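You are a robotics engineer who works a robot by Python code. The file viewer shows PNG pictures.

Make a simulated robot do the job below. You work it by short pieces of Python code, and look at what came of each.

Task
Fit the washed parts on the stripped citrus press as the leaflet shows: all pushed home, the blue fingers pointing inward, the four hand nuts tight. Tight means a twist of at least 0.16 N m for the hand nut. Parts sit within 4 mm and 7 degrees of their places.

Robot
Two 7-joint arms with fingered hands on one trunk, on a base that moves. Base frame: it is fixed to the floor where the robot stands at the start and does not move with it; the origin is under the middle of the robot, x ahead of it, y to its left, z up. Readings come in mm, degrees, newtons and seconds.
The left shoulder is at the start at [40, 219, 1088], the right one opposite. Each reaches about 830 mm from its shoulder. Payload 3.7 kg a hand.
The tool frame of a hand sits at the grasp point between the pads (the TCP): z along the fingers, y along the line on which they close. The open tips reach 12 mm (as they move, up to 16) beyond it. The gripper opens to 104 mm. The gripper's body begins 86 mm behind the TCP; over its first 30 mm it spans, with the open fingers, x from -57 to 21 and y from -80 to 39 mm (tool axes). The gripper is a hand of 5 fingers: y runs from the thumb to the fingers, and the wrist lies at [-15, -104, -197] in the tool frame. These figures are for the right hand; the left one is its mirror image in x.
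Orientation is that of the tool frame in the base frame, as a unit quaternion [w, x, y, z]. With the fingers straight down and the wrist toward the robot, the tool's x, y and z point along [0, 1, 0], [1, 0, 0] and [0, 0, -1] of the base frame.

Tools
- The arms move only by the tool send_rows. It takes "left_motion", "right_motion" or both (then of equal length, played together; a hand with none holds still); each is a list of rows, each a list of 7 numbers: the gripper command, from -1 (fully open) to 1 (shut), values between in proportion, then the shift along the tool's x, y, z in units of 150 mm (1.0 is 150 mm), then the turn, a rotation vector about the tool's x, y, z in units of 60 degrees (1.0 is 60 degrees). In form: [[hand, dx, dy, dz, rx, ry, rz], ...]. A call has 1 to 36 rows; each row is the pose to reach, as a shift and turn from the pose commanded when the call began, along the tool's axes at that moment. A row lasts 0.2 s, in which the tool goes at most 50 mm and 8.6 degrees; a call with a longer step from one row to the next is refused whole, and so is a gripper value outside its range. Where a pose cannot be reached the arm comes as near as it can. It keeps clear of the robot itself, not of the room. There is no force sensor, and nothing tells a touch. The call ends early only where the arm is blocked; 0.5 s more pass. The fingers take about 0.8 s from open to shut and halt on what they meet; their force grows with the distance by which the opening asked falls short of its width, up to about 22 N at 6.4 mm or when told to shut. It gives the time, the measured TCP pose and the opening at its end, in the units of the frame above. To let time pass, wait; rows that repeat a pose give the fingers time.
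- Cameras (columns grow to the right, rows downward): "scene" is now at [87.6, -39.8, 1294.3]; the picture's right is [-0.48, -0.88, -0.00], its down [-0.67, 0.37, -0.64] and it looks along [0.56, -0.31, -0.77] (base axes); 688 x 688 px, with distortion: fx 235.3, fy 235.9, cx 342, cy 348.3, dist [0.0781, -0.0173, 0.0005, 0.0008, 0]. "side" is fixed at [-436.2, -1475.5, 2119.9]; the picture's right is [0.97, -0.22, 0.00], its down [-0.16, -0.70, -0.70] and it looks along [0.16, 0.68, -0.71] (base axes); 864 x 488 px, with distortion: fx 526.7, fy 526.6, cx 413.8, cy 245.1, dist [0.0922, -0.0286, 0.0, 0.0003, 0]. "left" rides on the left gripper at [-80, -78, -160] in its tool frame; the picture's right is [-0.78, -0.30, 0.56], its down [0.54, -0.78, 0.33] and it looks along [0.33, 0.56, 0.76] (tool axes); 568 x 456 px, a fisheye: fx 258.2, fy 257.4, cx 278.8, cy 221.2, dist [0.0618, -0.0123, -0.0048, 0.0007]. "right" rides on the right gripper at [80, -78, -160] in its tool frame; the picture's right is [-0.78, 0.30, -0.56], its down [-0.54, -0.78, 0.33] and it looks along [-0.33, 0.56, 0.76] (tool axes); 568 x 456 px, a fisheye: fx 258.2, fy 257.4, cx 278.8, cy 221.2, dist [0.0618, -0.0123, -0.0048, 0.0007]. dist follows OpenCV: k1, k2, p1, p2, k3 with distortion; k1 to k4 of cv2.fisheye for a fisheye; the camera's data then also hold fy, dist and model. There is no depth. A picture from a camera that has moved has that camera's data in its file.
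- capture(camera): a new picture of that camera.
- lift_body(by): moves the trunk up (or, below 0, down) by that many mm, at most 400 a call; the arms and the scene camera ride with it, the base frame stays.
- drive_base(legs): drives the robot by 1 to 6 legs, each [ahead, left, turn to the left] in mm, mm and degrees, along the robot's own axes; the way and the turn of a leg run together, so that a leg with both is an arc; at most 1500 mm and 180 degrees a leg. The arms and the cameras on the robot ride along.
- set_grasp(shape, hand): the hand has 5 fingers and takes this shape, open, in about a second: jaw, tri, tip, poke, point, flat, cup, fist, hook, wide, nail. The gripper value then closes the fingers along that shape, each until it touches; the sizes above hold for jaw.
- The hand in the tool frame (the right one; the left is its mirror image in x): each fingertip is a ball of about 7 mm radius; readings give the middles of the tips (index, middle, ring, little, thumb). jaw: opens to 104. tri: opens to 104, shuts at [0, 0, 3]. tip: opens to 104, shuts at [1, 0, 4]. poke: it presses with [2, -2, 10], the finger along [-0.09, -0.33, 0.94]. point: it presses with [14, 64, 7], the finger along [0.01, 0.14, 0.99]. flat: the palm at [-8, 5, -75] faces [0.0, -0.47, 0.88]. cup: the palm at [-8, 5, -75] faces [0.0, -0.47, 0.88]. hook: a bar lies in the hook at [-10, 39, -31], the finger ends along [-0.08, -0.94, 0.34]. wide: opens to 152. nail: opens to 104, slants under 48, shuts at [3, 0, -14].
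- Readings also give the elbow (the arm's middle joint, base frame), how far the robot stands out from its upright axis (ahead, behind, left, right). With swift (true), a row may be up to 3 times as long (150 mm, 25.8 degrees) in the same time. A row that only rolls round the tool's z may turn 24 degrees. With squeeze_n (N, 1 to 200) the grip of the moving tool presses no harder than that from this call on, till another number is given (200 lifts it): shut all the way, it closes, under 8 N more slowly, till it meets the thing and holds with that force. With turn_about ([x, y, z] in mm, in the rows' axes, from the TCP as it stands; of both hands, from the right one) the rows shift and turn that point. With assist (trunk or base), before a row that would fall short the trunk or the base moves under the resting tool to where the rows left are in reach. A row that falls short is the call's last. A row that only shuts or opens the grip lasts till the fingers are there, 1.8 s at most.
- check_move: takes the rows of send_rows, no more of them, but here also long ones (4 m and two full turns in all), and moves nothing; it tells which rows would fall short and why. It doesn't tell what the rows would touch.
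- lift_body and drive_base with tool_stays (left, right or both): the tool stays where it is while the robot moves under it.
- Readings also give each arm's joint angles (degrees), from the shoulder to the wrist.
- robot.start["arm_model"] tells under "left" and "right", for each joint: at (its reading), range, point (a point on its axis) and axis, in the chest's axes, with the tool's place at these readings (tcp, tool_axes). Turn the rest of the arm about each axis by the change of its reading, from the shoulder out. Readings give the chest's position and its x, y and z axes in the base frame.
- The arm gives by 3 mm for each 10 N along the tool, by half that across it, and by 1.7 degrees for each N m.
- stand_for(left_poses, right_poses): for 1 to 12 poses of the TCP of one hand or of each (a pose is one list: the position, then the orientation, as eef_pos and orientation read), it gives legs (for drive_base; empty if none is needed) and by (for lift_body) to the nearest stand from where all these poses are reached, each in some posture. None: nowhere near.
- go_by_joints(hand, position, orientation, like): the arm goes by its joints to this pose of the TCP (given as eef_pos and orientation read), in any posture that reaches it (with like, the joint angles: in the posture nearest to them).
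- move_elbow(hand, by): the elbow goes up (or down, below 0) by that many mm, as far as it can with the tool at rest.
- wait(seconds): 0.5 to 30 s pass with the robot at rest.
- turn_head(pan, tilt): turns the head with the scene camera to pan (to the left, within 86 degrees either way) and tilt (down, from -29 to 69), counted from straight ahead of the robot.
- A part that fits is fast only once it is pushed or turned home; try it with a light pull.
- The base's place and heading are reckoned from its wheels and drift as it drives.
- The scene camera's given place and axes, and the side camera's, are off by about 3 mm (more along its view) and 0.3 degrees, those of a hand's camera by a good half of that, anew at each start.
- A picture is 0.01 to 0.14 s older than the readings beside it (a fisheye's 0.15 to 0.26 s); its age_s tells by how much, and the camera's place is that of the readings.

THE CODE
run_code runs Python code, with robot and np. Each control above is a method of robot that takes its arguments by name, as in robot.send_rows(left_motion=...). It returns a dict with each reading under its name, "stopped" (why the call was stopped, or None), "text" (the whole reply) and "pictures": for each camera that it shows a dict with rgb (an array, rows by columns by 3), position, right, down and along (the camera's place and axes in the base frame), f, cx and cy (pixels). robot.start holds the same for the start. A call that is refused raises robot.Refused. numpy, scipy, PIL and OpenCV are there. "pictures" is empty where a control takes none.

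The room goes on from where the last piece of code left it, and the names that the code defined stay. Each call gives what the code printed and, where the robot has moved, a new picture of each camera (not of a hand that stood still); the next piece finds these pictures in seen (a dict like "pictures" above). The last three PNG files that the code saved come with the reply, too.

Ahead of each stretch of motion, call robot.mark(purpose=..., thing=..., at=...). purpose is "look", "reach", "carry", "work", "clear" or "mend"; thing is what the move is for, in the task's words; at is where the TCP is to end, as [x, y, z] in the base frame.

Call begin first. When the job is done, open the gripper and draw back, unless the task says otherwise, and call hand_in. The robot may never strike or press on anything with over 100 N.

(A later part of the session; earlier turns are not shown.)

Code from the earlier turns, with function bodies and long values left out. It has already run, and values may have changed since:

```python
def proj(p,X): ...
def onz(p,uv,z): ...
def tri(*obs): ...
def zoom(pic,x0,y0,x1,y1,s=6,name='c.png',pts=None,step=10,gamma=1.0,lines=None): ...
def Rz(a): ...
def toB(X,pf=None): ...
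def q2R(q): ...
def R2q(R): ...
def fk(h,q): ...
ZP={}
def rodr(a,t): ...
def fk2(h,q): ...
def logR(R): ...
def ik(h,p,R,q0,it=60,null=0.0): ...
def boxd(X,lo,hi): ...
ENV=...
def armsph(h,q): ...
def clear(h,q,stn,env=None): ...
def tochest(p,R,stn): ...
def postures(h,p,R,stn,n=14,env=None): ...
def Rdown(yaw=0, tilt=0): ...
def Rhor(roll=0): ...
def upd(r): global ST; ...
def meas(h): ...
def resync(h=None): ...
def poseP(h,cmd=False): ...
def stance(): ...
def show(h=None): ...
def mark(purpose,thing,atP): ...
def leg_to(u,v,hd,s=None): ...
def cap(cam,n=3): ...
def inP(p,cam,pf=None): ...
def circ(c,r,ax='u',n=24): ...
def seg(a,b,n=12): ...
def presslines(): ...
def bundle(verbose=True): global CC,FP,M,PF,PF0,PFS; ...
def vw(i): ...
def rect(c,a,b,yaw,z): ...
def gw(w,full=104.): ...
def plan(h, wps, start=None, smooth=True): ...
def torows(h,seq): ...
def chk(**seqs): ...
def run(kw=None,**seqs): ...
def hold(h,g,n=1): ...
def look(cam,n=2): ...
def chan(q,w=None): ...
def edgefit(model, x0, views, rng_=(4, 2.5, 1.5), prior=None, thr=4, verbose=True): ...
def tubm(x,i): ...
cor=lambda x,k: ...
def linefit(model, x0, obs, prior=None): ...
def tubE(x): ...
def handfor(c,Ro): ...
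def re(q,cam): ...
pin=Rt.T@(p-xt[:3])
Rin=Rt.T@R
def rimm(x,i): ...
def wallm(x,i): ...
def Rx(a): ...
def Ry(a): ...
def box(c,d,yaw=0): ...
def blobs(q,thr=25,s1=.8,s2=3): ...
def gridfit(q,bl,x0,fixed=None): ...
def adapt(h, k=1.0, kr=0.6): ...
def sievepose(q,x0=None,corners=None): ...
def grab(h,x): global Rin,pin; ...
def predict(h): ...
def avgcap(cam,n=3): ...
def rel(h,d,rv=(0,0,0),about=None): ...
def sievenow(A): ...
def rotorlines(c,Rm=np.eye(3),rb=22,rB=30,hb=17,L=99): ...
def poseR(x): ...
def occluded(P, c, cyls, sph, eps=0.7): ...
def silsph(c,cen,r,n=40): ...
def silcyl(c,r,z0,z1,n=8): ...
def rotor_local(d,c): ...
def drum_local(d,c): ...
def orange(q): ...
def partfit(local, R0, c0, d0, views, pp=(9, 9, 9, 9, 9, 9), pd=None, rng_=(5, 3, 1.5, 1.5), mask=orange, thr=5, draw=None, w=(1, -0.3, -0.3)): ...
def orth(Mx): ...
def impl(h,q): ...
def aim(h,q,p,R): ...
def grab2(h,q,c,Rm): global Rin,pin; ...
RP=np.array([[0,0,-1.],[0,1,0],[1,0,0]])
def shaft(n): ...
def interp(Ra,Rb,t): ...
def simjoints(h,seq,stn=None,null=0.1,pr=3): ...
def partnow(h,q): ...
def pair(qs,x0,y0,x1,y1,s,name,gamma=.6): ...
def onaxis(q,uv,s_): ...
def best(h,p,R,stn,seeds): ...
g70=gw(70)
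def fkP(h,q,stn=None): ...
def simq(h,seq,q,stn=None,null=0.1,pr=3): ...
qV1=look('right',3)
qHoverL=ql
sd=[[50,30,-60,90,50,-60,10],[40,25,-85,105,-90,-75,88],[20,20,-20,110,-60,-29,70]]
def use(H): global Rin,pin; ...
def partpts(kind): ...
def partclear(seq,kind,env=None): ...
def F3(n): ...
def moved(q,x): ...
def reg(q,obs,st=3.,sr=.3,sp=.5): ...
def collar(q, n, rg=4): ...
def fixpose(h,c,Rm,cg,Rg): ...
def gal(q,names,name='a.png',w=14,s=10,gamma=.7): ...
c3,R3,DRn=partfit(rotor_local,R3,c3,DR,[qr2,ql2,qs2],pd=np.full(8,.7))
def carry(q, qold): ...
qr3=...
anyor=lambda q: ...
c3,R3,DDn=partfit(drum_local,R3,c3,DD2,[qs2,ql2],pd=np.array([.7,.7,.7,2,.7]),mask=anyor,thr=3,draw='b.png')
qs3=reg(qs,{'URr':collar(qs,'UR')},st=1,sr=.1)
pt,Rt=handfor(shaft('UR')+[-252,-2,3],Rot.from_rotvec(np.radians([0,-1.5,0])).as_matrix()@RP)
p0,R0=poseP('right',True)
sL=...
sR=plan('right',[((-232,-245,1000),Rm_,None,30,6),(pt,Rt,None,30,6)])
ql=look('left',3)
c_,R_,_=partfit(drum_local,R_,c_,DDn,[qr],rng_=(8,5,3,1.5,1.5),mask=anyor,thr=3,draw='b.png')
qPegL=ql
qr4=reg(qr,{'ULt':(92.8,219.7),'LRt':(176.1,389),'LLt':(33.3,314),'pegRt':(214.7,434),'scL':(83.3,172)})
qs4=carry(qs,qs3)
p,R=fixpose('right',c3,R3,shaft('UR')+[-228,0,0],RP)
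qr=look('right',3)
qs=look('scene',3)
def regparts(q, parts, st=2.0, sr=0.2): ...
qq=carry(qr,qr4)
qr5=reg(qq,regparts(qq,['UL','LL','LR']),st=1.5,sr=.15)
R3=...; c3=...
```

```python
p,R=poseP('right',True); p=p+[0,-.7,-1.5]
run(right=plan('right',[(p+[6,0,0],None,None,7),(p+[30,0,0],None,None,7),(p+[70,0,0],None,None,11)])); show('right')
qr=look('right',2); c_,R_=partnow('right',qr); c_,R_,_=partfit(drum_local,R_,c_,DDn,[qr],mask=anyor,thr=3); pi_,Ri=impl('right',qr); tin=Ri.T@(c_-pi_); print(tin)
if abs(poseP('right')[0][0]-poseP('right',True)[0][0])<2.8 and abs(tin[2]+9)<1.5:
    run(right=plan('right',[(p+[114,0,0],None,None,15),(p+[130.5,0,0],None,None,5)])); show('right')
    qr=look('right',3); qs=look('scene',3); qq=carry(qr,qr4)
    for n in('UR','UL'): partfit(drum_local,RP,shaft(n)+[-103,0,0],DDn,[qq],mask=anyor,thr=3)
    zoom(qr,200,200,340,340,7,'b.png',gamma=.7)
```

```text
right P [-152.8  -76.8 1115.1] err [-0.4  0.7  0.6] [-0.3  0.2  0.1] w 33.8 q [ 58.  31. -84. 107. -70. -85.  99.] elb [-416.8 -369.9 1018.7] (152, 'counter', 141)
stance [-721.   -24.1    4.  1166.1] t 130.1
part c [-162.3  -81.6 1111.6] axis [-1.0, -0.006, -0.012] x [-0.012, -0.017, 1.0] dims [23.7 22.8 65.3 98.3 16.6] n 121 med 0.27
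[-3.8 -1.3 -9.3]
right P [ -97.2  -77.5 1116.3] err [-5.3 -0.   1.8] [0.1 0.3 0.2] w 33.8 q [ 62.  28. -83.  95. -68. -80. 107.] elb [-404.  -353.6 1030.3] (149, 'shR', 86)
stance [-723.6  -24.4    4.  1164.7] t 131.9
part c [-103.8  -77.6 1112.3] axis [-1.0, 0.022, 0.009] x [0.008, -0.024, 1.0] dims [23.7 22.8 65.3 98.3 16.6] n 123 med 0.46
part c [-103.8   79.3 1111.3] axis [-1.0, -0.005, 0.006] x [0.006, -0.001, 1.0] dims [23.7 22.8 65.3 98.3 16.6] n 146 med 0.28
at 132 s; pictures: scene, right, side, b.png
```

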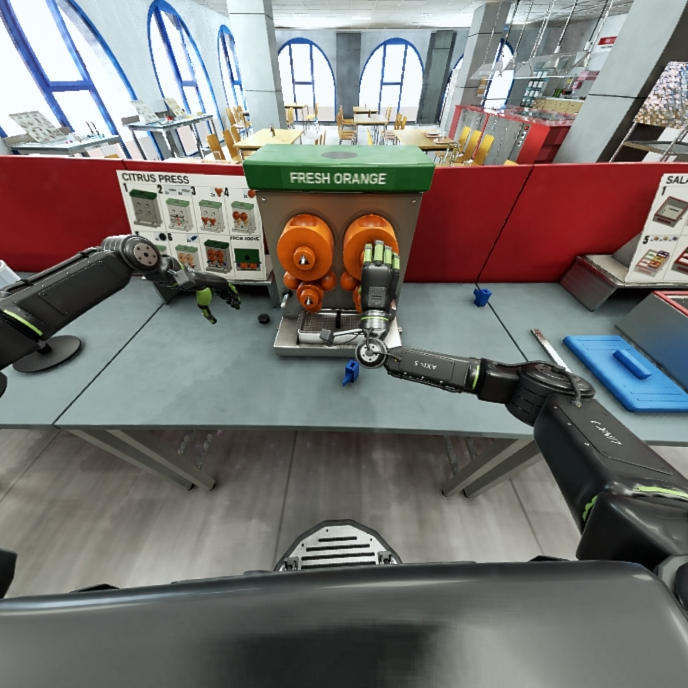

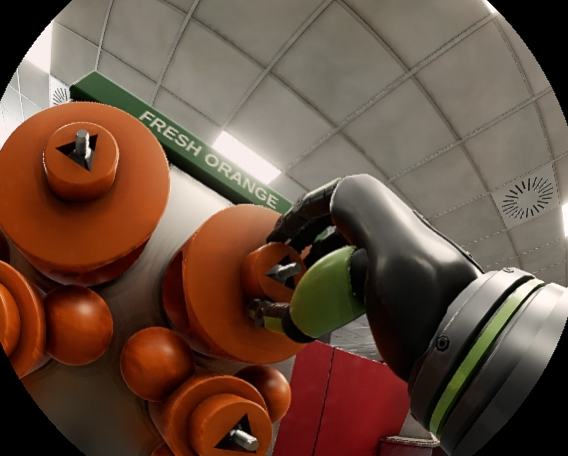

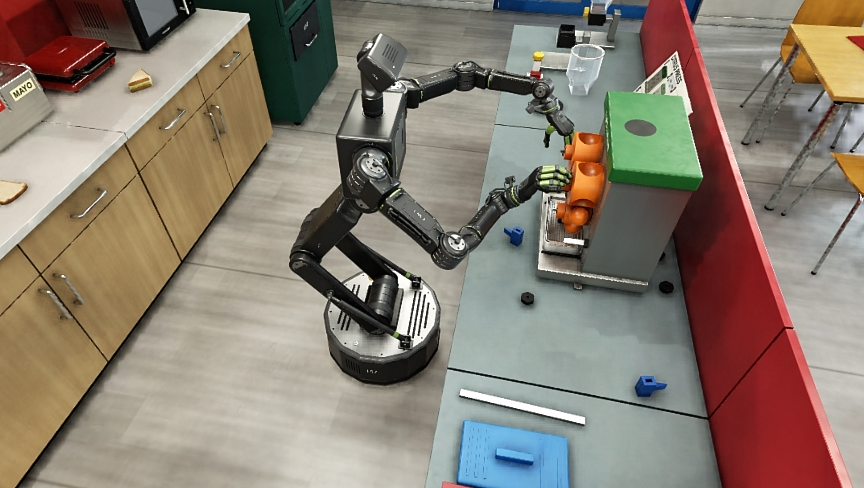

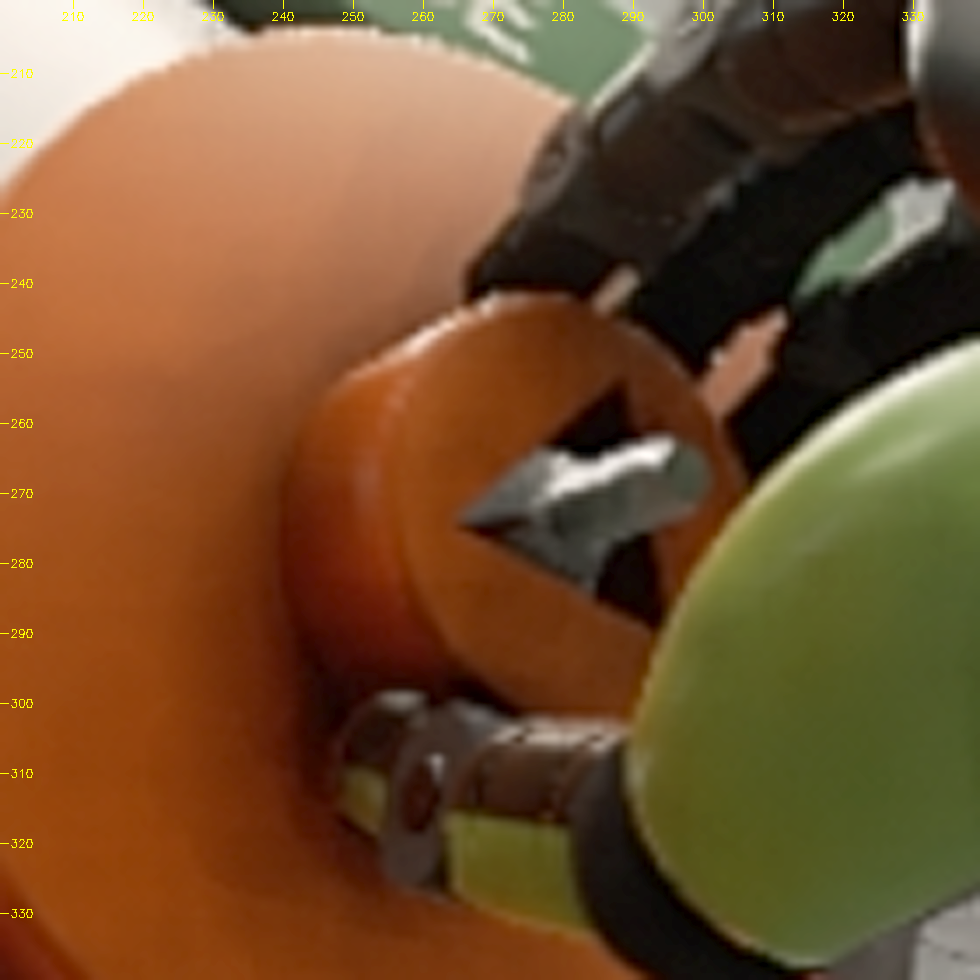

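```python
def nut_local(d,c):
    r0,A,A2,T,rh=d; t=np.linspace(0,2*np.pi,72,endpoint=False); r=r0+A*np.cos(6*t)+A2*np.cos(12*t); o=np.stack([r*np.cos(t),r*np.sin(t),0*t],1)
    return [o,o-[0,0,T],circ((0,0,0),rh,'z',16)[:-1]],[(r0-abs(A)+.4,-T,0)],[]
allm=lambda q:np.ones(q['rgb'].shape[:2],bool)
W3=(.34,.33,.33)
def nutfit(q,c,R,dims=None,pd=None,pp=(5,5,.3,.3,.3,15),rng_=(4,2.5,1.5,1.2),draw=None,mask=allm,thr=4):
    V=q if isinstance(q,list) else [q]
    c,R,d=partfit(nut_local,R,c,DN if dims is None else dims,V,pp=pp,pd=pd,rng_=rng_,mask=mask,thr=thr,draw=draw,w=W3); print('  corner at',round(np.degrees(np.arctan2(R[1,0],R[0,0]))%60,1)); return c,R,d
print(onz(qV1,(107.5,336.6),820.6),[np.round(np.degrees(np.arctan2(*(onz(qV1,u,820.6)-onz(qV1,(107.5,336.6),820.6))[1::-1]))%60) for u in((93,335.5),(121.7,337),(113.5,323.3),(101,350))],[np.round(np.linalg.norm(onz(qV1,u,820.6)-onz(qV1,(107.5,336.6),820.6)),1) for u in((93,335.5),(121.7,337),(113.5,323.3),(101,350),(107.5,323.5))])
zoom(qHoverL,265,160,320,215,16,'a.png',gamma=.6,step=5)
zoom(qPegL,255,190,315,245,16,'b.png',gamma=.6,step=5)
zoom(qs,248,305,280,335,24,'c.png',gamma=.6,step=5)
```

```text
[-156.3 -301.8  820.6] [np.float64(30.0), np.float64(32.0), np.float64(37.0), np.float64(35.0)] [np.float64(21.5), np.float64(21.1), np.float64(21.8), np.float64(22.3), np.float64(19.1)]
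at 132 s; pictures: a.png, b.png, c.png
```

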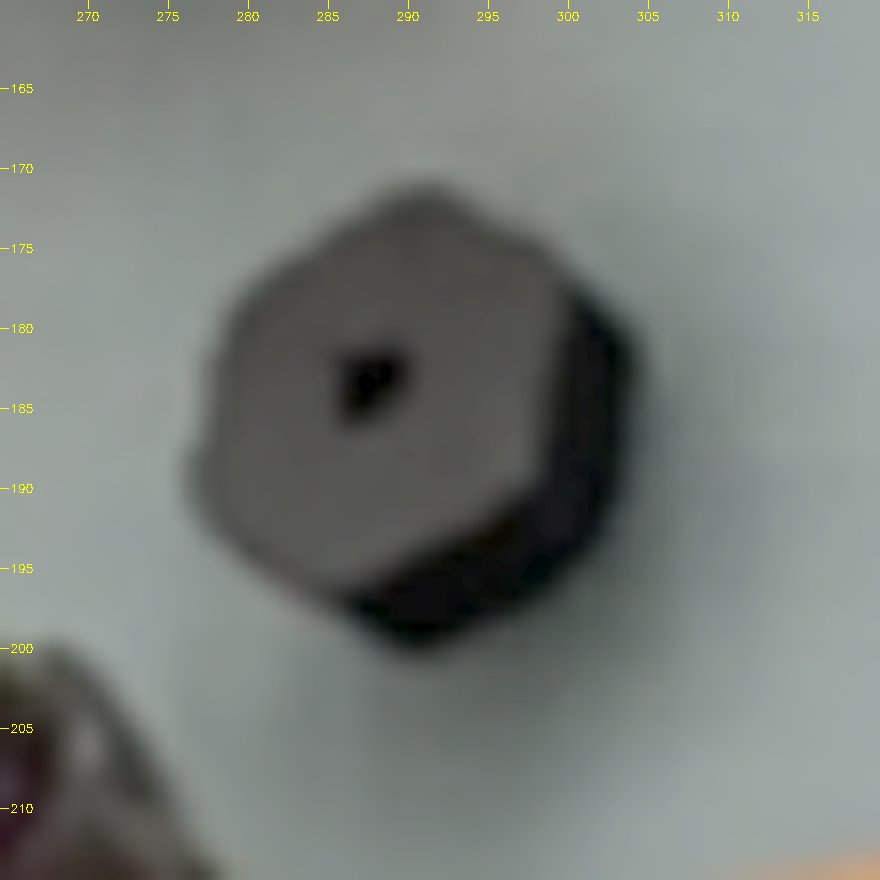

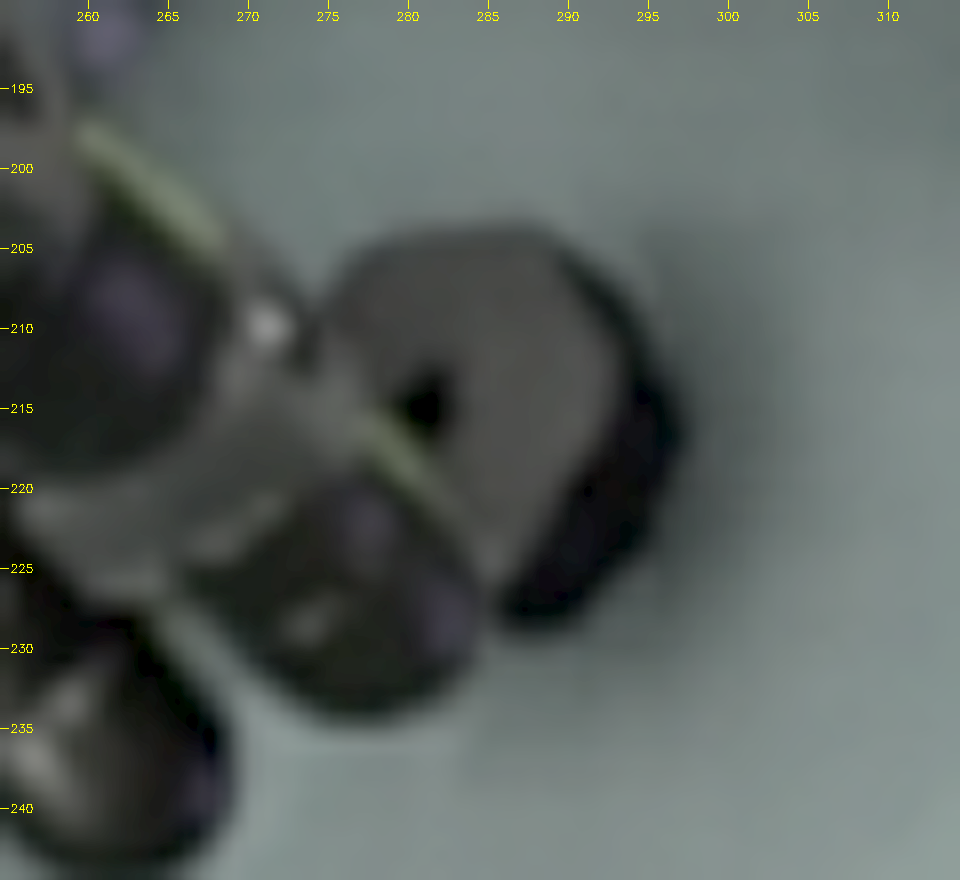

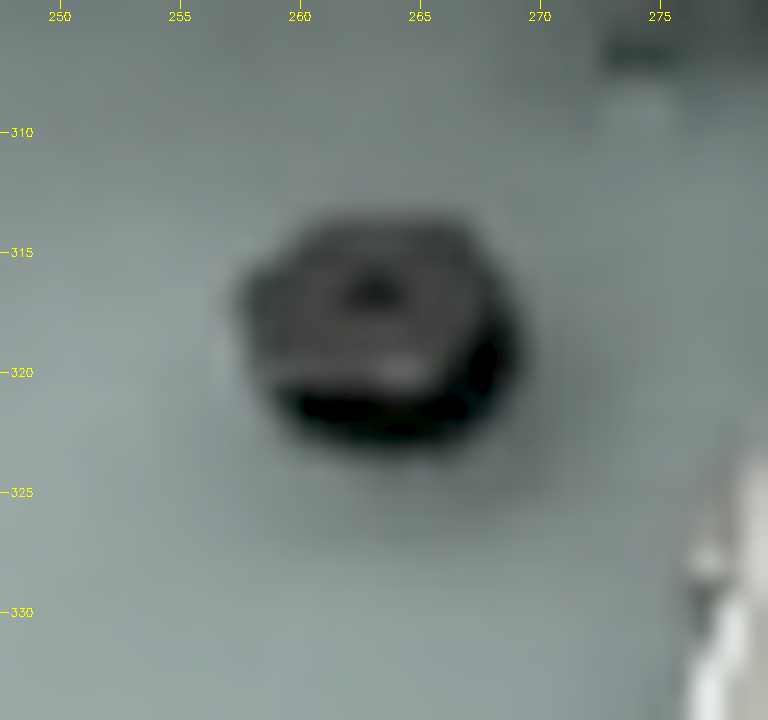

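```python
DN=np.array([20.3,1.3,0.1,15,4.3])
cN2,RN2,DN=nutfit([qHoverL],[-153.5,-299.5,820.6],Rz(33),pd=np.array([2,1,.3,5,1]),draw='a.png')
cN2,RN2,_=nutfit([qV1],[-156.3,-301.8,820.6],Rz(33),pd=np.array([2,1,.3,.01,1]),draw='b.png')
c=onz(qs,(263.1,316.6),820.6); print(c,onz(qPegL,(281.2,214.7),820.6))
print([np.round(np.degrees(np.arctan2(*(onz(qs,u,820.6)-c)[1::-1]))%60) for u in((257.4,316.8),(260.7,313.7),(267,313.7),(265.2,320.5),(258.7,320.5))])
c=onz(qPegL,(281.2,214.7),820.6); print([np.round(np.degrees(np.arctan2(*(onz(qPegL,u,820.6)-c)[1::-1]))%60) for u in((277.5,205),(288.5,204.2),(293.5,213))])
```

```text
part c [-151.2 -301.7  820.6] axis [0.002, -0.0, 1.0] x [0.856, 0.517, -0.002] dims [19.9  0.9  0.  14.4  3.9] n 130 med 0.14
  corner at 31.2
part c [-156.1 -301.6  820.6] axis [0.027, -0.037, 0.999] x [0.833, 0.553, -0.002] dims [21.2  1.  -0.  14.4  4.4] n 141 med 0.19
  corner at 33.6
[ 40.8 278.5 820.6] [ 40.8 274.3 820.6]
[np.float64(36.0), np.float64(38.0), np.float64(30.0), np.float64(31.0), np.float64(36.0)]
[np.float64(30.0), np.float64(26.0), np.float64(32.0)]
at 132 s; pictures: a.png, b.png
```

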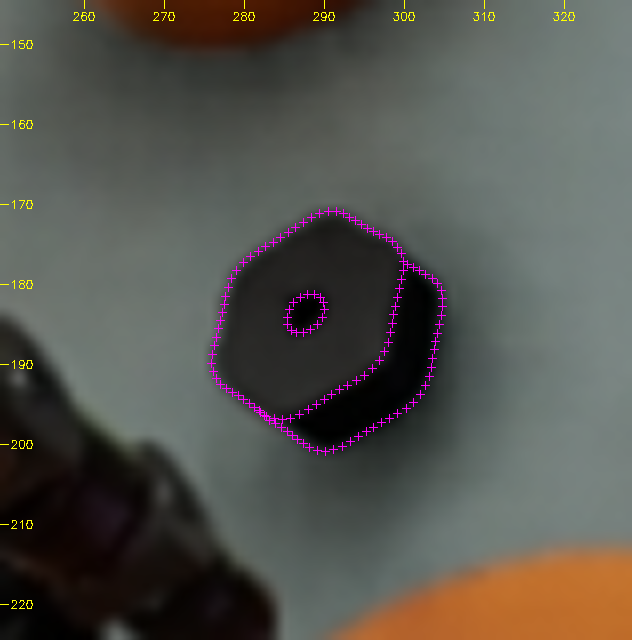

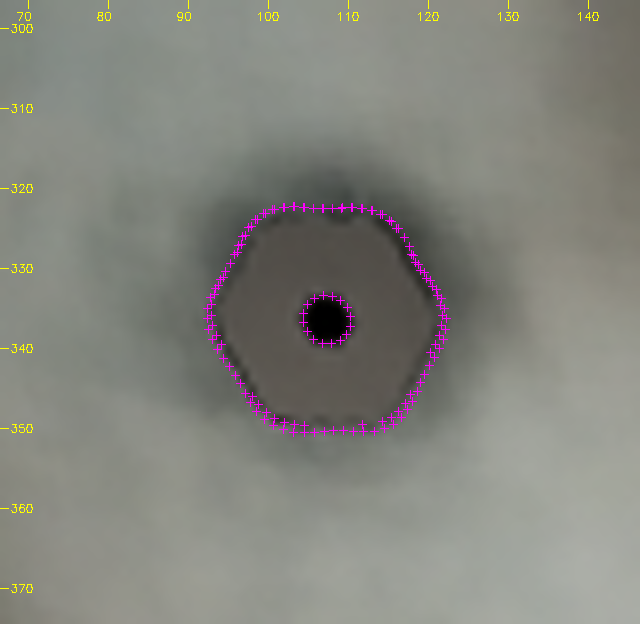

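```python
DN=np.array([20.4,0.95,0,14.4,4.1])
ENV['drumR']=((-104,-144,1046),(3,-13,1177))
def rollrange(h,c,stn,q0=[40,25,-75,105,-85,-70,95]):
    sg=1 if h=='right' else -1; q00,e=ik(h,*tochest(c,Rhor(0),stn),q0,50,.1); out={}
    for d in(-1,1):
        q=q00
        for ro in range(0,200,10):
            q,e=ik(h,*tochest(c,Rhor(d*ro),stn),q,14,.1); rg=ZP[h][4]; cl=clear(h,q,stn,{'counter':ENV['counter']}); mg=np.minimum(q-rg[:,0],rg[:,1]-q).min()
            if e>1 or mg<4 or cl[0]<15 or cl[2]<5: break
            out[d]=(d*ro,np.round(q).astype(int).tolist(),cl)
    return out
for stn in([-645,-10,0,1165],[-645,-10,0,1225],[-680,-10,-5,1165]):
    stn=np.array(stn,float); print(stn,'nut1',best('left',np.array([41,278,817.]),Rdown(-28),stn,sd),best('left',np.array([41,278,860.]),Rdown(-28),stn,sd)[0])
    for n in('UL','LL','UR','LR'):
        print('  ',n,rollrange('left' if n[1]=='L' else 'right',shaft(n)+[-125,0,0],stn))
```

```text
[-645.  -10.    0. 1165.] nut1 (31, [64, 25, -49, 34, 73, -53, -33], (151, 'rotL', 62)) 31
   UL {-1: (-70, [25, -4, -45, 112, -80, -83, 123], (22, 'counter', 74)), 1: (190, [115, 25, -106, 122, 54, -88, -85], (148, 'counter', 337))}
   LL {-1: (-80, [16, -2, -46, 102, -83, -84, 148], (20, 'counter', 85)), 1: (190, [93, 25, -107, 121, 33, -92, -82], (156, 'counter', 225))}
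   UR {-1: (-190, [115, 22, -106, 120, 55, -88, -83], (139, 'counter', 337)), 1: (60, [26, -2, -48, 110, -83, -82, 119], (27, 'counter', 72))}
   LR {-1: (-190, [94, 22, -107, 119, 34, -93, -81], (148, 'counter', 225)), 1: (70, [18, -1, -50, 98, -87, -85, 145], (23, 'counter', 76))}
[-645.  -10.    0. 1225.] nut1 (-9, None, None) 28
   UL {-1: (-70, [20, -1, -47, 107, -84, -83, 134], (28, 'counter', 125)), 1: (190, [104, 25, -108, 123, 43, -90, -82], (151, 'counter', 337))}
   LL {-1: (-80, [14, 0, -47, 93, -85, -84, 160], (27, 'counter', 103)), 1: (190, [80, 26, -105, 118, 21, -92, -85], (158, 'counter', 225))}
   UR {-1: (-190, [105, 22, -108, 121, 44, -90, -81], (142, 'counter', 337)), 1: (70, [21, -3, -48, 104, -85, -84, 135], (17, 'counter', 125))}
   LR {-1: (-190, [80, 22, -105, 116, 22, -93, -84], (150, 'counter', 225)), 1: (70, [16, 0, -52, 89, -88, -86, 156], (26, 'counter', 86))}
[-680.  -10.   -5. 1165.] nut1 (10, [71, 22, -43, 12, 75, -52, -48], (149, 'rotL', 62)) 26
   UL {-1: (-80, [27, -5, -37, 109, -77, -85, 129], (22, 'counter', 84)), 1: (190, [112, 31, -105, 119, 52, -88, -89], (158, 'counter', 337))}
   LL {-1: (-90, [17, -4, -37, 101, -78, -83, 153], (16, 'counter', 96)), 1: (190, [92, 31, -106, 119, 32, -90, -86], (165, 'counter', 225))}
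   UR {-1: (-190, [118, 14, -112, 109, 57, -76, -87], (123, 'counter', 337)), 1: (70, [32, -9, -48, 98, -77, -83, 130], (19, 'counter', 105))}
   LR {-1: (-190, [100, 14, -113, 108, 38, -80, -82], (133, 'counter', 225)), 1: (70, [25, -5, -52, 87, -83, -82, 149], (16, 'counter', 86))}
at 132 s; pictures: none, as the robot has not moved
```

```python
p,R=poseP('right',True)
mark('clear','cup drum',p+[-75,0,0])
run(right=[(p+[-6,0,1],R,1.0),(p+[-6,0,1],R,g70)])
g58=gw(58)
sR=plan('right',[(p+[-75,0,0],None,None,25),((-205,-190,1020),Rdown(3,50),g58,40),((-245,-275,900),Rdown(8),None,40)])
simjoints('right',sR,pr=3)
mark('reach','hand nut',(-153,-299,817))
run(right=sR); show('right')
lg=leg_to(-650,-12,-2); print(lg)
# where the hands will be after the drive
s0=stance()
for h in('left','right'): print(h,Rz(-2-s0[2])@(poseP(h)[0]-[s0[0],s0[1],0])+[-650,-12,0])
```

```text
0 [ 58.  29. -81. 100. -70. -81. 103.] 0.0 (149, 'shR', 109)
3 [ 48.  35. -74. 117. -67. -79.  92.] 0.0 (155, 'counter', 146)
6 [ 41.  48. -64. 132. -41. -74.  83.] 0.0 (147, 'counter', 184)
9 [ 42.  62. -58. 137. -10. -70.  79.] 0.0 (155, 'counter', 221)
12 [ 46.  69. -57. 133.  21. -65.  68.] 0.0 (187, 'rotR', 223)
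15 [ 51.  70. -59. 123.  47. -65.  51.] 0.0 (207, 'rotR', 210)
16 [ 51.  70. -60. 122.  49. -65.  50.] 0.0 (207, 'rotR', 209)
right P [-246.1 -275.5  899.6] err [-1.1 -0.5 -0.4] [0.  0.3 0.2] w 58.4 q [ 71.  72. -81. 122.  50. -60.  55.] elb [-538.3 -527.4 1128.5] (204, 'rotR', 210)
stance [-722.4  -26.2    4.  1163.8] t 137.6
[72.67509979468133, 12.899852565336687, -6.030744081188214]
left [ -4.9 258.5 959.9]
right [-202.5 -310.   899.6]
at 138 s; pictures: scene, right, side
```

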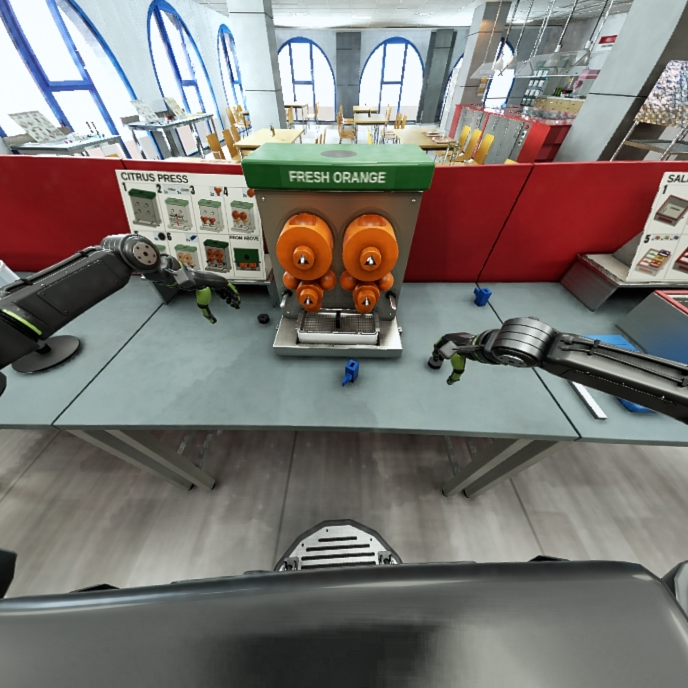

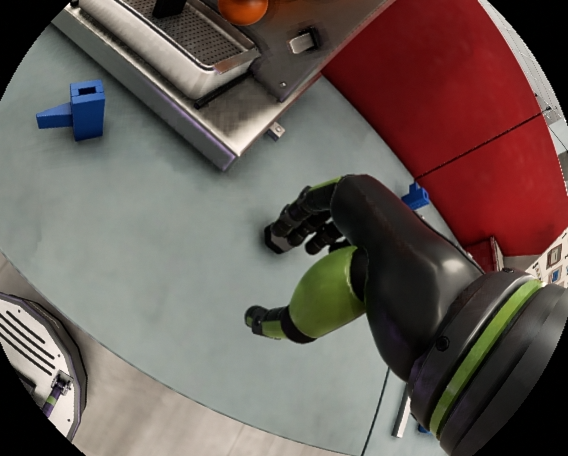

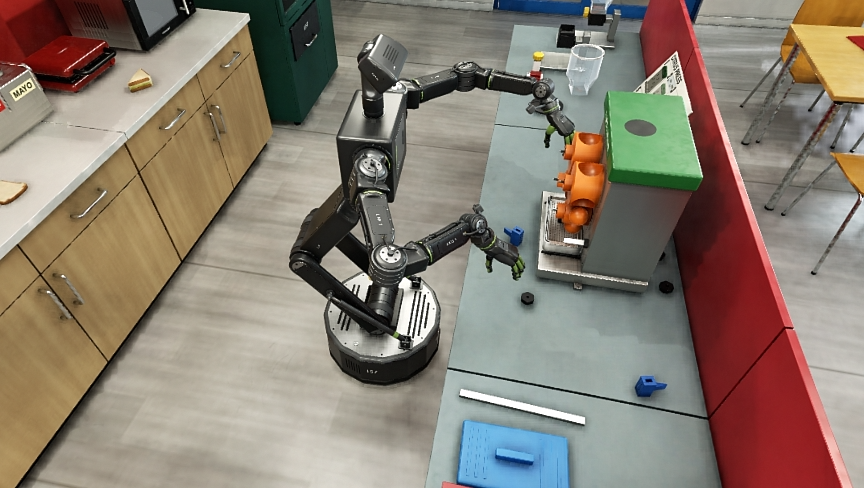

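```python
qB1=look('right',3)
lg=leg_to(-647,-12,0.5); print(lg)
for h in('left','right'): print(h,Rz(.5-s0[2])@(poseP(h)[0]-[s0[0],s0[1],0])+[-647,-12,0])
r=upd(robot.drive_base(legs=[lg])); resync(); show()
qs=look('scene',3); ql=look('left',3); qr=look('right',3)
qs5=reg(qs,regparts(qs,['UL','UR','LL','LR']),st=3,sr=.2)
zoom(qs,230,180,500,440,4,'a.png',lines=presslines())
```

```text
[75.91521484012817, 11.189349610499928, -3.530744081188214]
left [-14.3 286.4 959.9]
right [-187.  -290.2  899.6]
left P [-16.  284.  958.8] err [0. 0. 0.] [0. 0. 0.] w 60.6 q [ 85.  47. -82.  65.  97. -57. -19.] elb [-379.   426.8 1148.5] (187, 'drumL', 99)
right P [-185.6 -292.   899.5] err [0. 0. 0.] [0. 0. 0.] w 58.4 q [ 71.  72. -81. 122.  50. -60.  54.] elb [-497.6 -527.5 1127.2] (204, 'rotR', 161)
stance [-645.7  -12.2    0.3 1163.2] t 139.3
reg [0.3 0.4 0.8] [0.02, -0.03, 0.01] res [[-0.0, -0.1], [0.0, 0.0], [-0.0, -0.0], [-0.0, 0.0]]
at 139 s; pictures: scene, right, left, side, a.png
```

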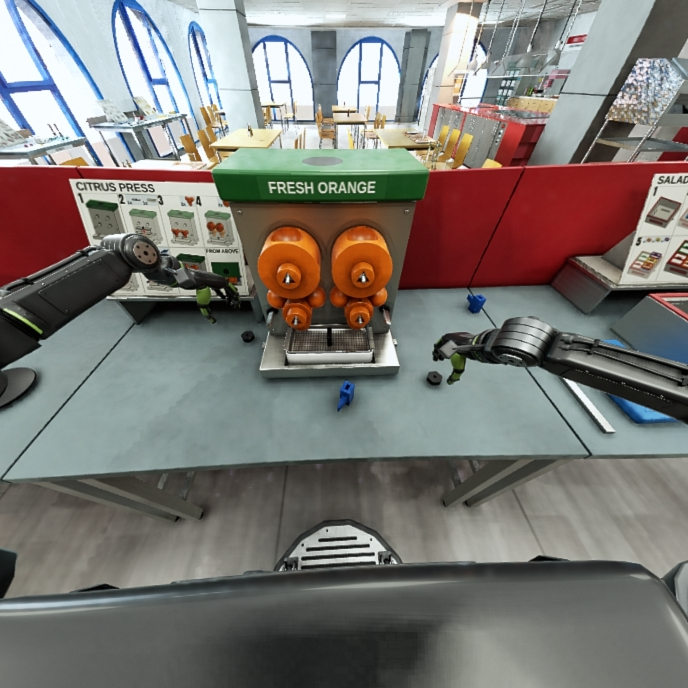

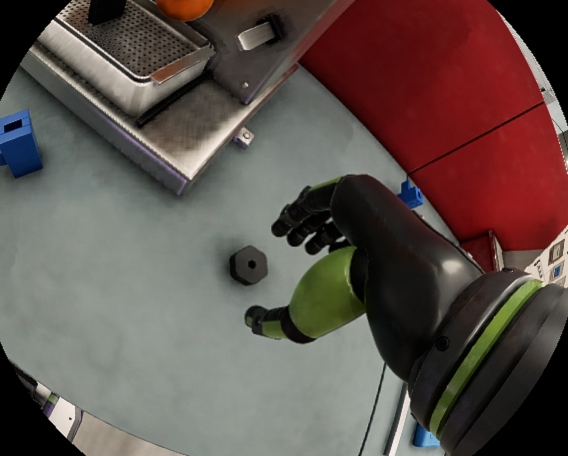

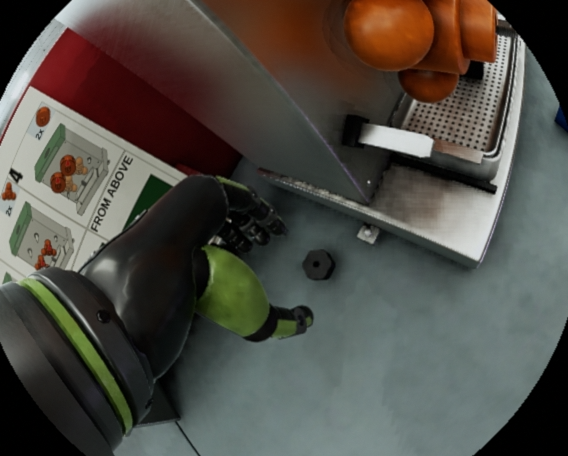

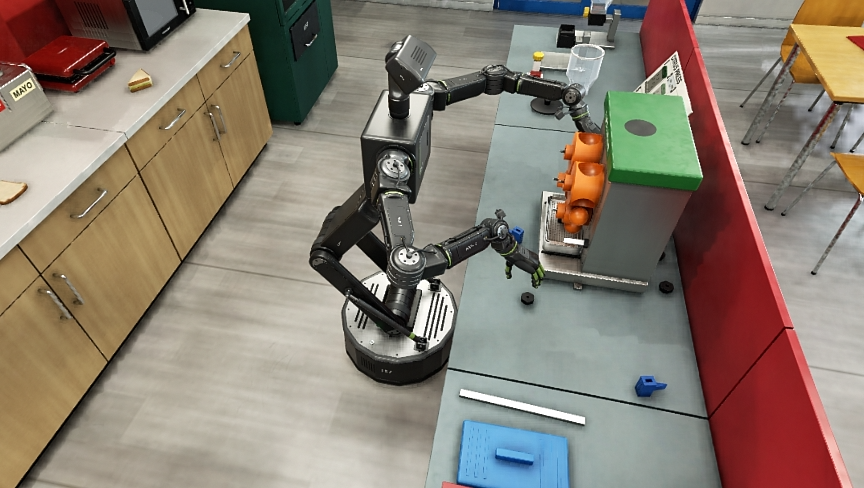

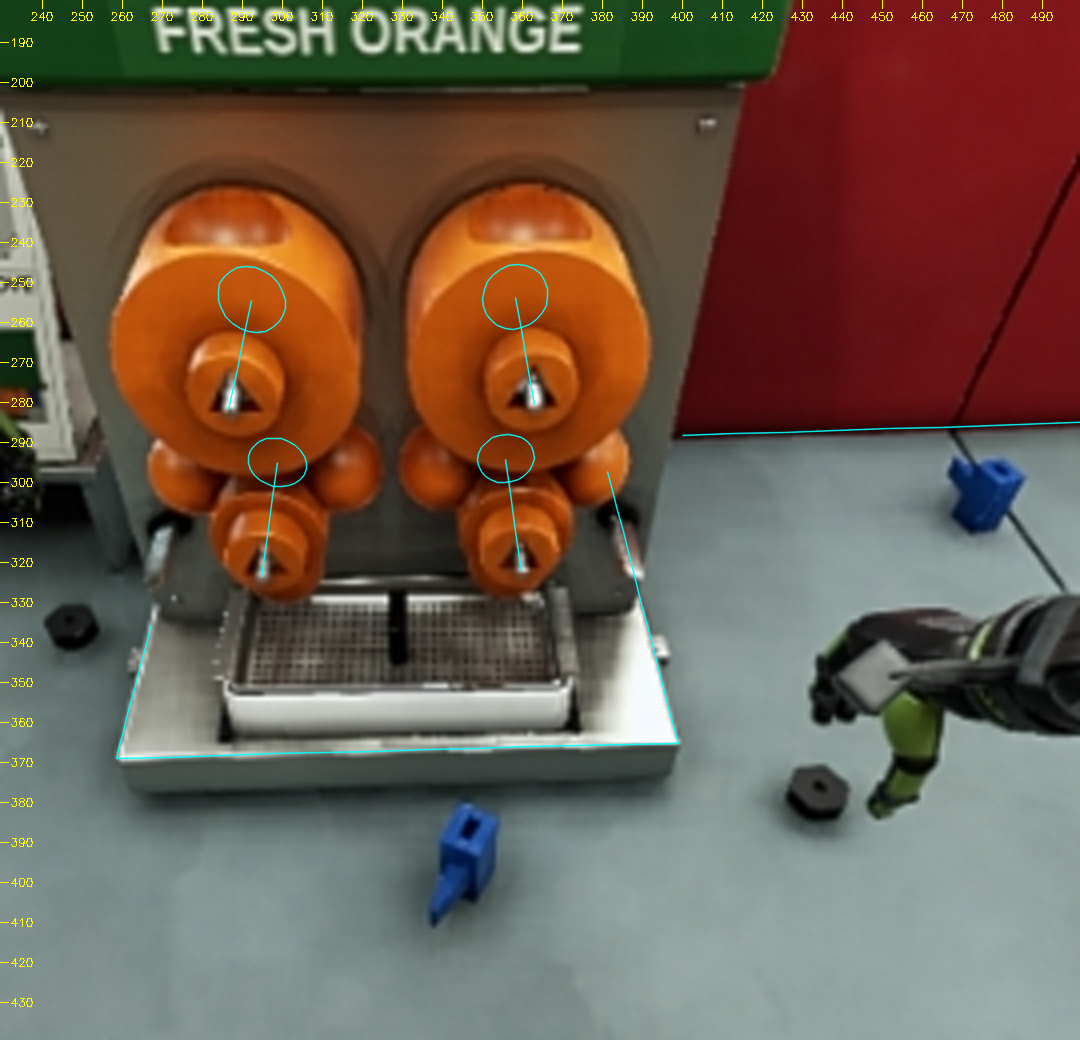

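```python
qPegL2=ql; qPegR2=qr
cN1,RN1,_=nutfit(ql,onz(ql,(317,264),820.6),Rz(31),draw='a.png'); cN2,RN2,_=nutfit(qr,onz(qr,(252,264),820.6),Rz(32),draw='b.png')
a1=np.degrees(np.arctan2(RN1[1,0],RN1[0,0])); a2=np.degrees(np.arctan2(RN2[1,0],RN2[0,0]))
y1=a1-60; y2=a2-30; print(y1,y2)
pL,RL=aim('left',ql,cN1+Rdown(y1)@[-2.5,0,-24],Rdown(y1)); pR,RR_=aim('right',qr,cN2+Rdown(y2)@[2.5,0,-24],Rdown(y2))
sL=plan('left',[(pL+[-5,0,25],RL,g58,25),(pL,RL,None,14)]); sR=plan('right',[(pR+[-3,0,20],RR_,None,12),(pR,RR_,None,12)])
simjoints('left',sL); mark('reach','hand nuts',cN1)
run(left=sL,right=sR); show()
ql=look('left',3); qr=look('right',3)
cN1,RN1,_=nutfit(ql,cN1,RN1,pp=(5,5,1,.3,.3,15),draw='a.png'); cN2,RN2,_=nutfit(qr,cN2,RN2,pp=(5,5,1,.3,.3,15),draw='b.png'); print(impl('left',ql)[0],impl('right',qr)[0])
```

```text
part c [ 41.3 276.9 816. ] axis [0.001, 0.001, 1.0] x [0.85, 0.526, -0.002] dims [20.4  1.  -0.  14.4  4.1] n 121 med 0.16
  corner at 31.7
part c [-154.3 -303.8  820.6] axis [0.041, -0.006, 0.999] x [0.841, 0.541, -0.031] dims [20.4  0.9 -0.  14.4  4.1] n 127 med 0.15
  corner at 32.8
-28.254480127935313 2.7578630967938764
0 [ 83.  45. -81.  63.  95. -55. -18.] 0.0 (186, 'rotL', 92)
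3 [ 76.  37. -77.  51.  92. -51. -22.] 0.0 (178, 'rotL', 63)
6 [ 72.  31. -72.  40.  90. -49. -28.] 0.0 (165, 'rotL', 59)
7 [ 71.  30. -71.  39.  89. -49. -29.] 0.0 (163, 'rotL', 59)
left P [ 40.2 275.8 840.3] err [ 1.3  1.7 -0.5] [ 0.4 -0.1 -0.1] w 58.5 q [ 74.  30. -79.  37.  97. -47. -31.] elb [-338.6  347.4 1091. ] (164, 'rotL', 60)
right P [-151.9 -301.1  844.3] err [ 0.4 -0.7  0.3] [-0.  -0.1 -0.1] w 58.4 q [ 65.  66. -83. 111.  44. -54.  56.] elb [-470.8 -513.9 1105. ] (203, 'rotR', 128)
stance [-646.1  -12.4    0.3 1163.2] t 142.0
part c [ 42.  275.9 816.2] axis [-0.007, 0.014, 1.0] x [0.857, 0.516, -0.001] dims [20.4  1.  -0.  14.4  4.1] n 94 med 0.13
  corner at 31.1
part c [-152.8 -304.9  819.4] axis [0.058, 0.033, 0.998] x [0.85, 0.522, -0.067] dims [20.4  1.   0.  14.4  4.1] n 123 med 0.18
  corner at 31.5
[ 41.  275.3 839.2] [-152.8 -302.3  844.3]
at 142 s; pictures: scene, right, left, side, a.png, b.png
```

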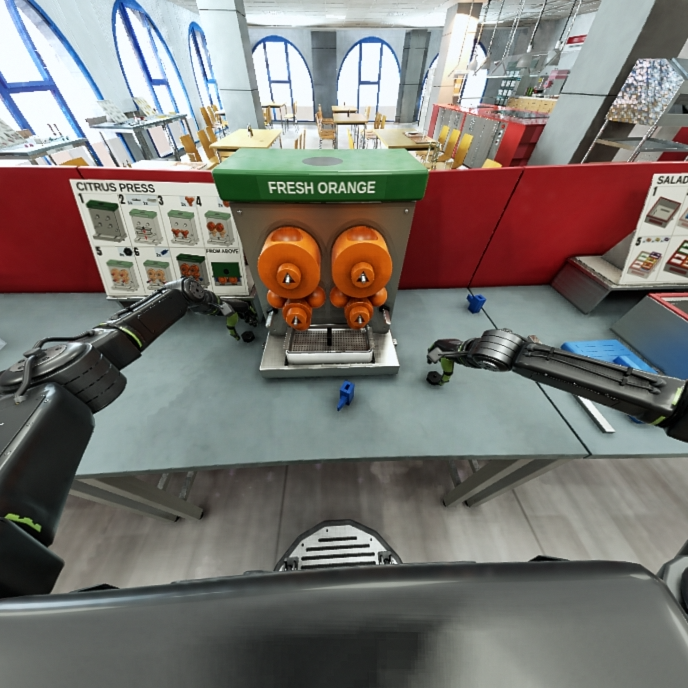

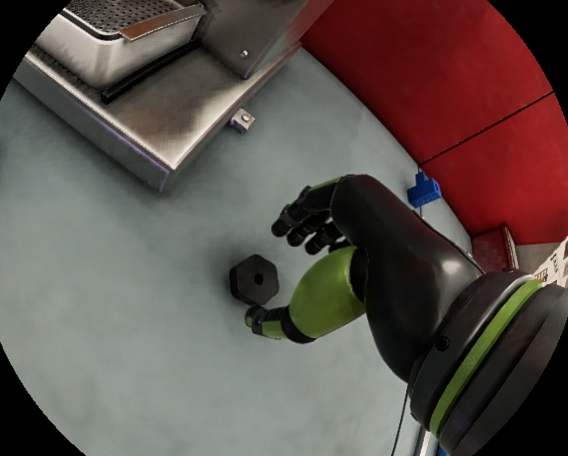

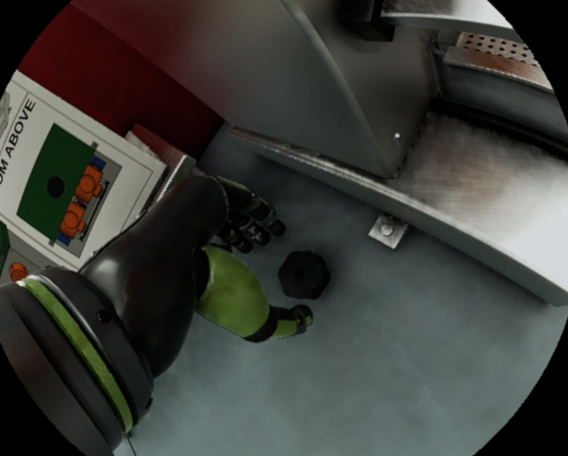

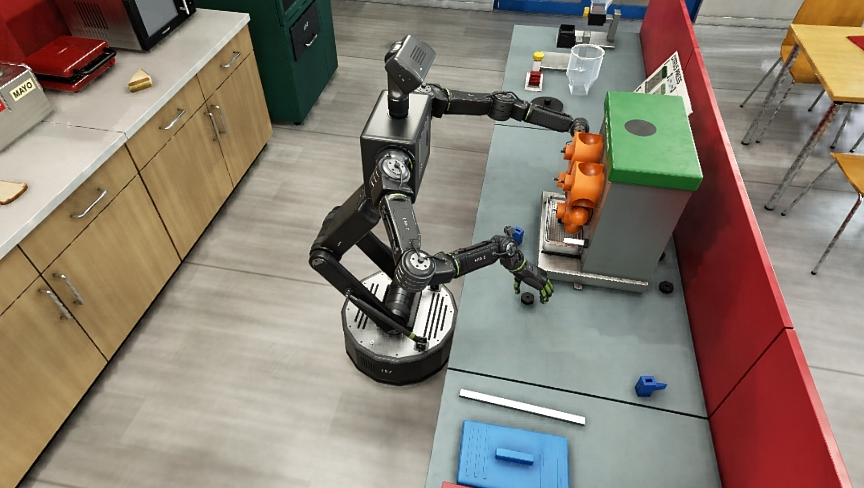

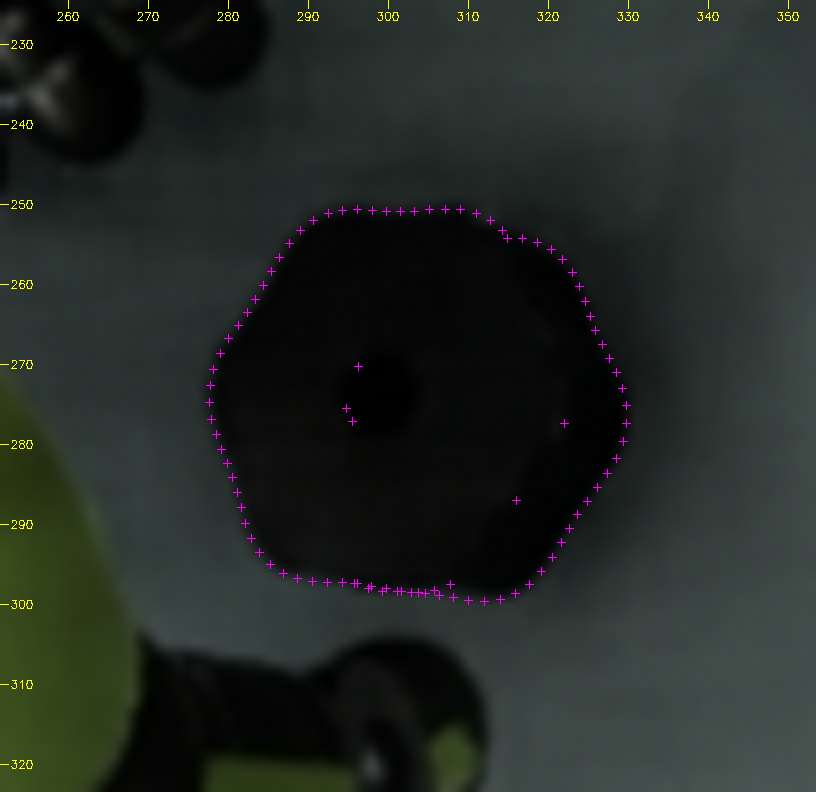

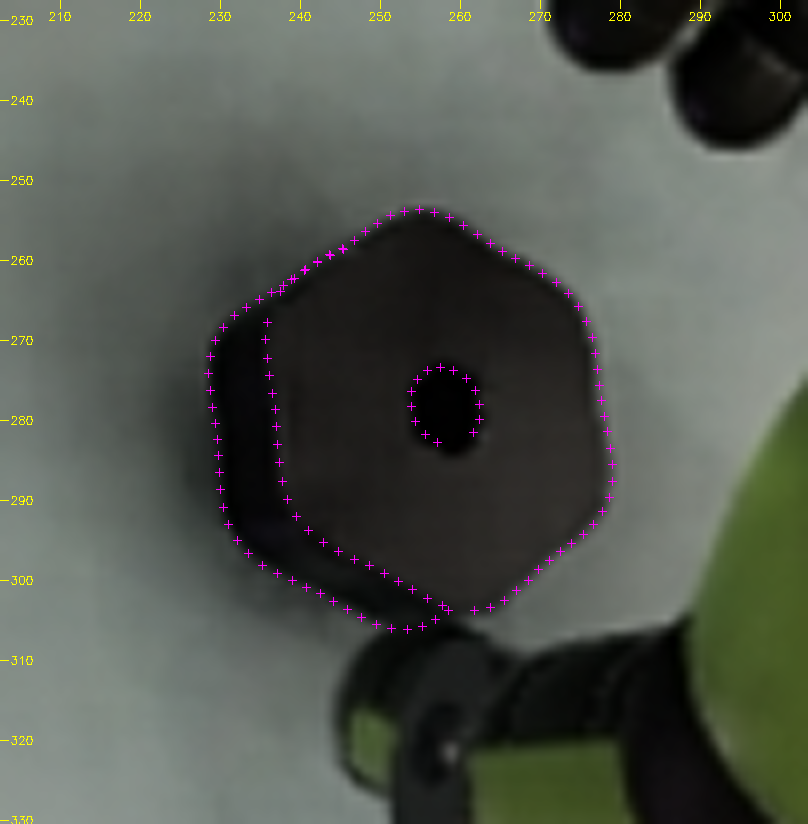

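```python
e_=1e-3
for z in(815,817,819,821):
    print(z)
    for q,c,R in((ql,cN1,Rz(a1)),(qr,cN2,Rz(a2))):
        d=c-q['position']; c0=q['position']+d*(z-q['position'][2])/d[2]
        partfit(nut_local,R,c0,DN,[q],pp=(5,5,e_,e_,e_,15),pd=np.array([2,1,.3,5,1]),rng_=(2.5,1.5,1.2),mask=allm,thr=3,w=W3)
print('tri1',tri([qPegL,qPegL2,ql,qs5],[(281.2,214.7),tuple(proj(qPegL2,[41.3,276.9,816])[0]),(298.7,273.7),(247.2,334.2)]) if True else '')
zoom(qs5,235,322,262,349,26,'a.png',gamma=.6,step=5); zoom(qs5,420,362,450,392,24,'b.png',gamma=.6,step=5)
```

```text
815
part c [ 42.7 276.  815. ] axis [-0.0, 0.0, 1.0] x [0.855, 0.519, 0.0] dims [20.6  1.  -0.1 14.3  4.6] n 104 med 0.13
part c [-151.4 -307.   815. ] axis [0.0, 0.0, 1.0] x [0.837, 0.547, -0.0] dims [20.9  1.1  0.  14.5  4.6] n 126 med 0.16
817
part c [ 41.5 275.6 817. ] axis [-0.0, 0.0, 1.0] x [0.855, 0.519, 0.0] dims [20.4  1.  -0.1 14.2  4.5] n 104 med 0.13
part c [-152.3 -306.1  817. ] axis [0.0, 0.0, 1.0] x [0.837, 0.547, -0.0] dims [20.6  1.1  0.  14.3  4.6] n 126 med 0.16
819
part c [ 40.3 275.2 819. ] axis [-0.0, 0.0, 1.0] x [0.855, 0.519, 0.0] dims [20.1  1.  -0.1 14.   4.5] n 105 med 0.13
part c [-153.1 -305.3  819. ] axis [0.0, 0.0, 1.0] x [0.837, 0.547, -0.0] dims [20.4  1.1  0.  14.2  4.5] n 126 med 0.16
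821
part c [ 39.2 274.8 821. ] axis [-0.0, 0.0, 1.0] x [0.855, 0.519, 0.0] dims [19.9  1.  -0.1 13.8  4.4] n 105 med 0.13
part c [-154.  -304.4  821. ] axis [0.0, 0.0, 1.0] x [0.837, 0.547, -0.0] dims [20.2  1.1  0.  14.   4.5] n 126 med 0.16
Traceback (most recent call last):
  File "code105", line 7, in <module>
    print('tri1',tri([qPegL,qPegL2,ql,qs5],[(281.2,214.7),tuple(proj(qPegL2,[41.3,276.9,816])[0]),(298.7,273.7),(247.2,334.2)]) if True else '')
                 ~~~^^^^^^^^^^^^^^^^^^^^^^^^^^^^^^^^^^^^^^^^^^^^^^^^^^^^^^^^^^^^^^^^^^^^^^^^^^^^^^^^^^^^^^^^^^^^^^^^^^^^^^^^^^^
  File "code2", line 41, in tri
    for p,uv in obs:
        ^^^^
ValueError: too many values to unpack (expected 2)
at 142 s; pictures: none, as the robot has not moved
```

```python
zoom(qs5,235,322,262,349,26,'a.png',gamma=.6,step=5); zoom(qs5,420,362,450,392,24,'b.png',gamma=.6,step=5)
print(tri([(qPegL2,tuple(proj(qPegL2,[41.3,276.9,816])[0])),(qs5,(247.2,334.2))]),tri([(ql,(298.7,273.7)),(qs5,(247.2,334.2))]))
print(tri([(qr,(258.3,278.5)),(qs5,(434.2,376.2))]), tri([(carry(qr,qr4),(258.3,278.5)),(qs5,(434.2,376.2))]))
print(tri([(qHoverL,(287.8,183.4)),(qs5,(434.2,376.2))]))
```

```text
Traceback (most recent call last):
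  File "code106", line 2, in <module>
    print(tri([(qPegL2,tuple(proj(qPegL2,[41.3,276.9,816])[0])),(qs5,(247.2,334.2))]),tri([(ql,(298.7,273.7)),(qs5,(247.2,334.2))]))
          ~~~^^^^^^^^^^^^^^^^^^^^^^^^^^^^^^^^^^^^^^^^^^^^^^^^^^^^^^^^^^^^^^^^^^^^^^^^
  File "code2", line 42, in tri
    r=ray(p,uv); M=np.eye(3)-np.outer(r,r); A+=M; b+=M@p['position']
  File "code2", line 20, in ray
    x=(uv[0]-p['cx'])/p['f']; y=(uv[1]-p['cy'])/p['fy']; d=p['dist']
             ~^^^^^^
TypeError: tuple indices must be integers or slices, not str
at 142 s; pictures: a.png, b.png
```

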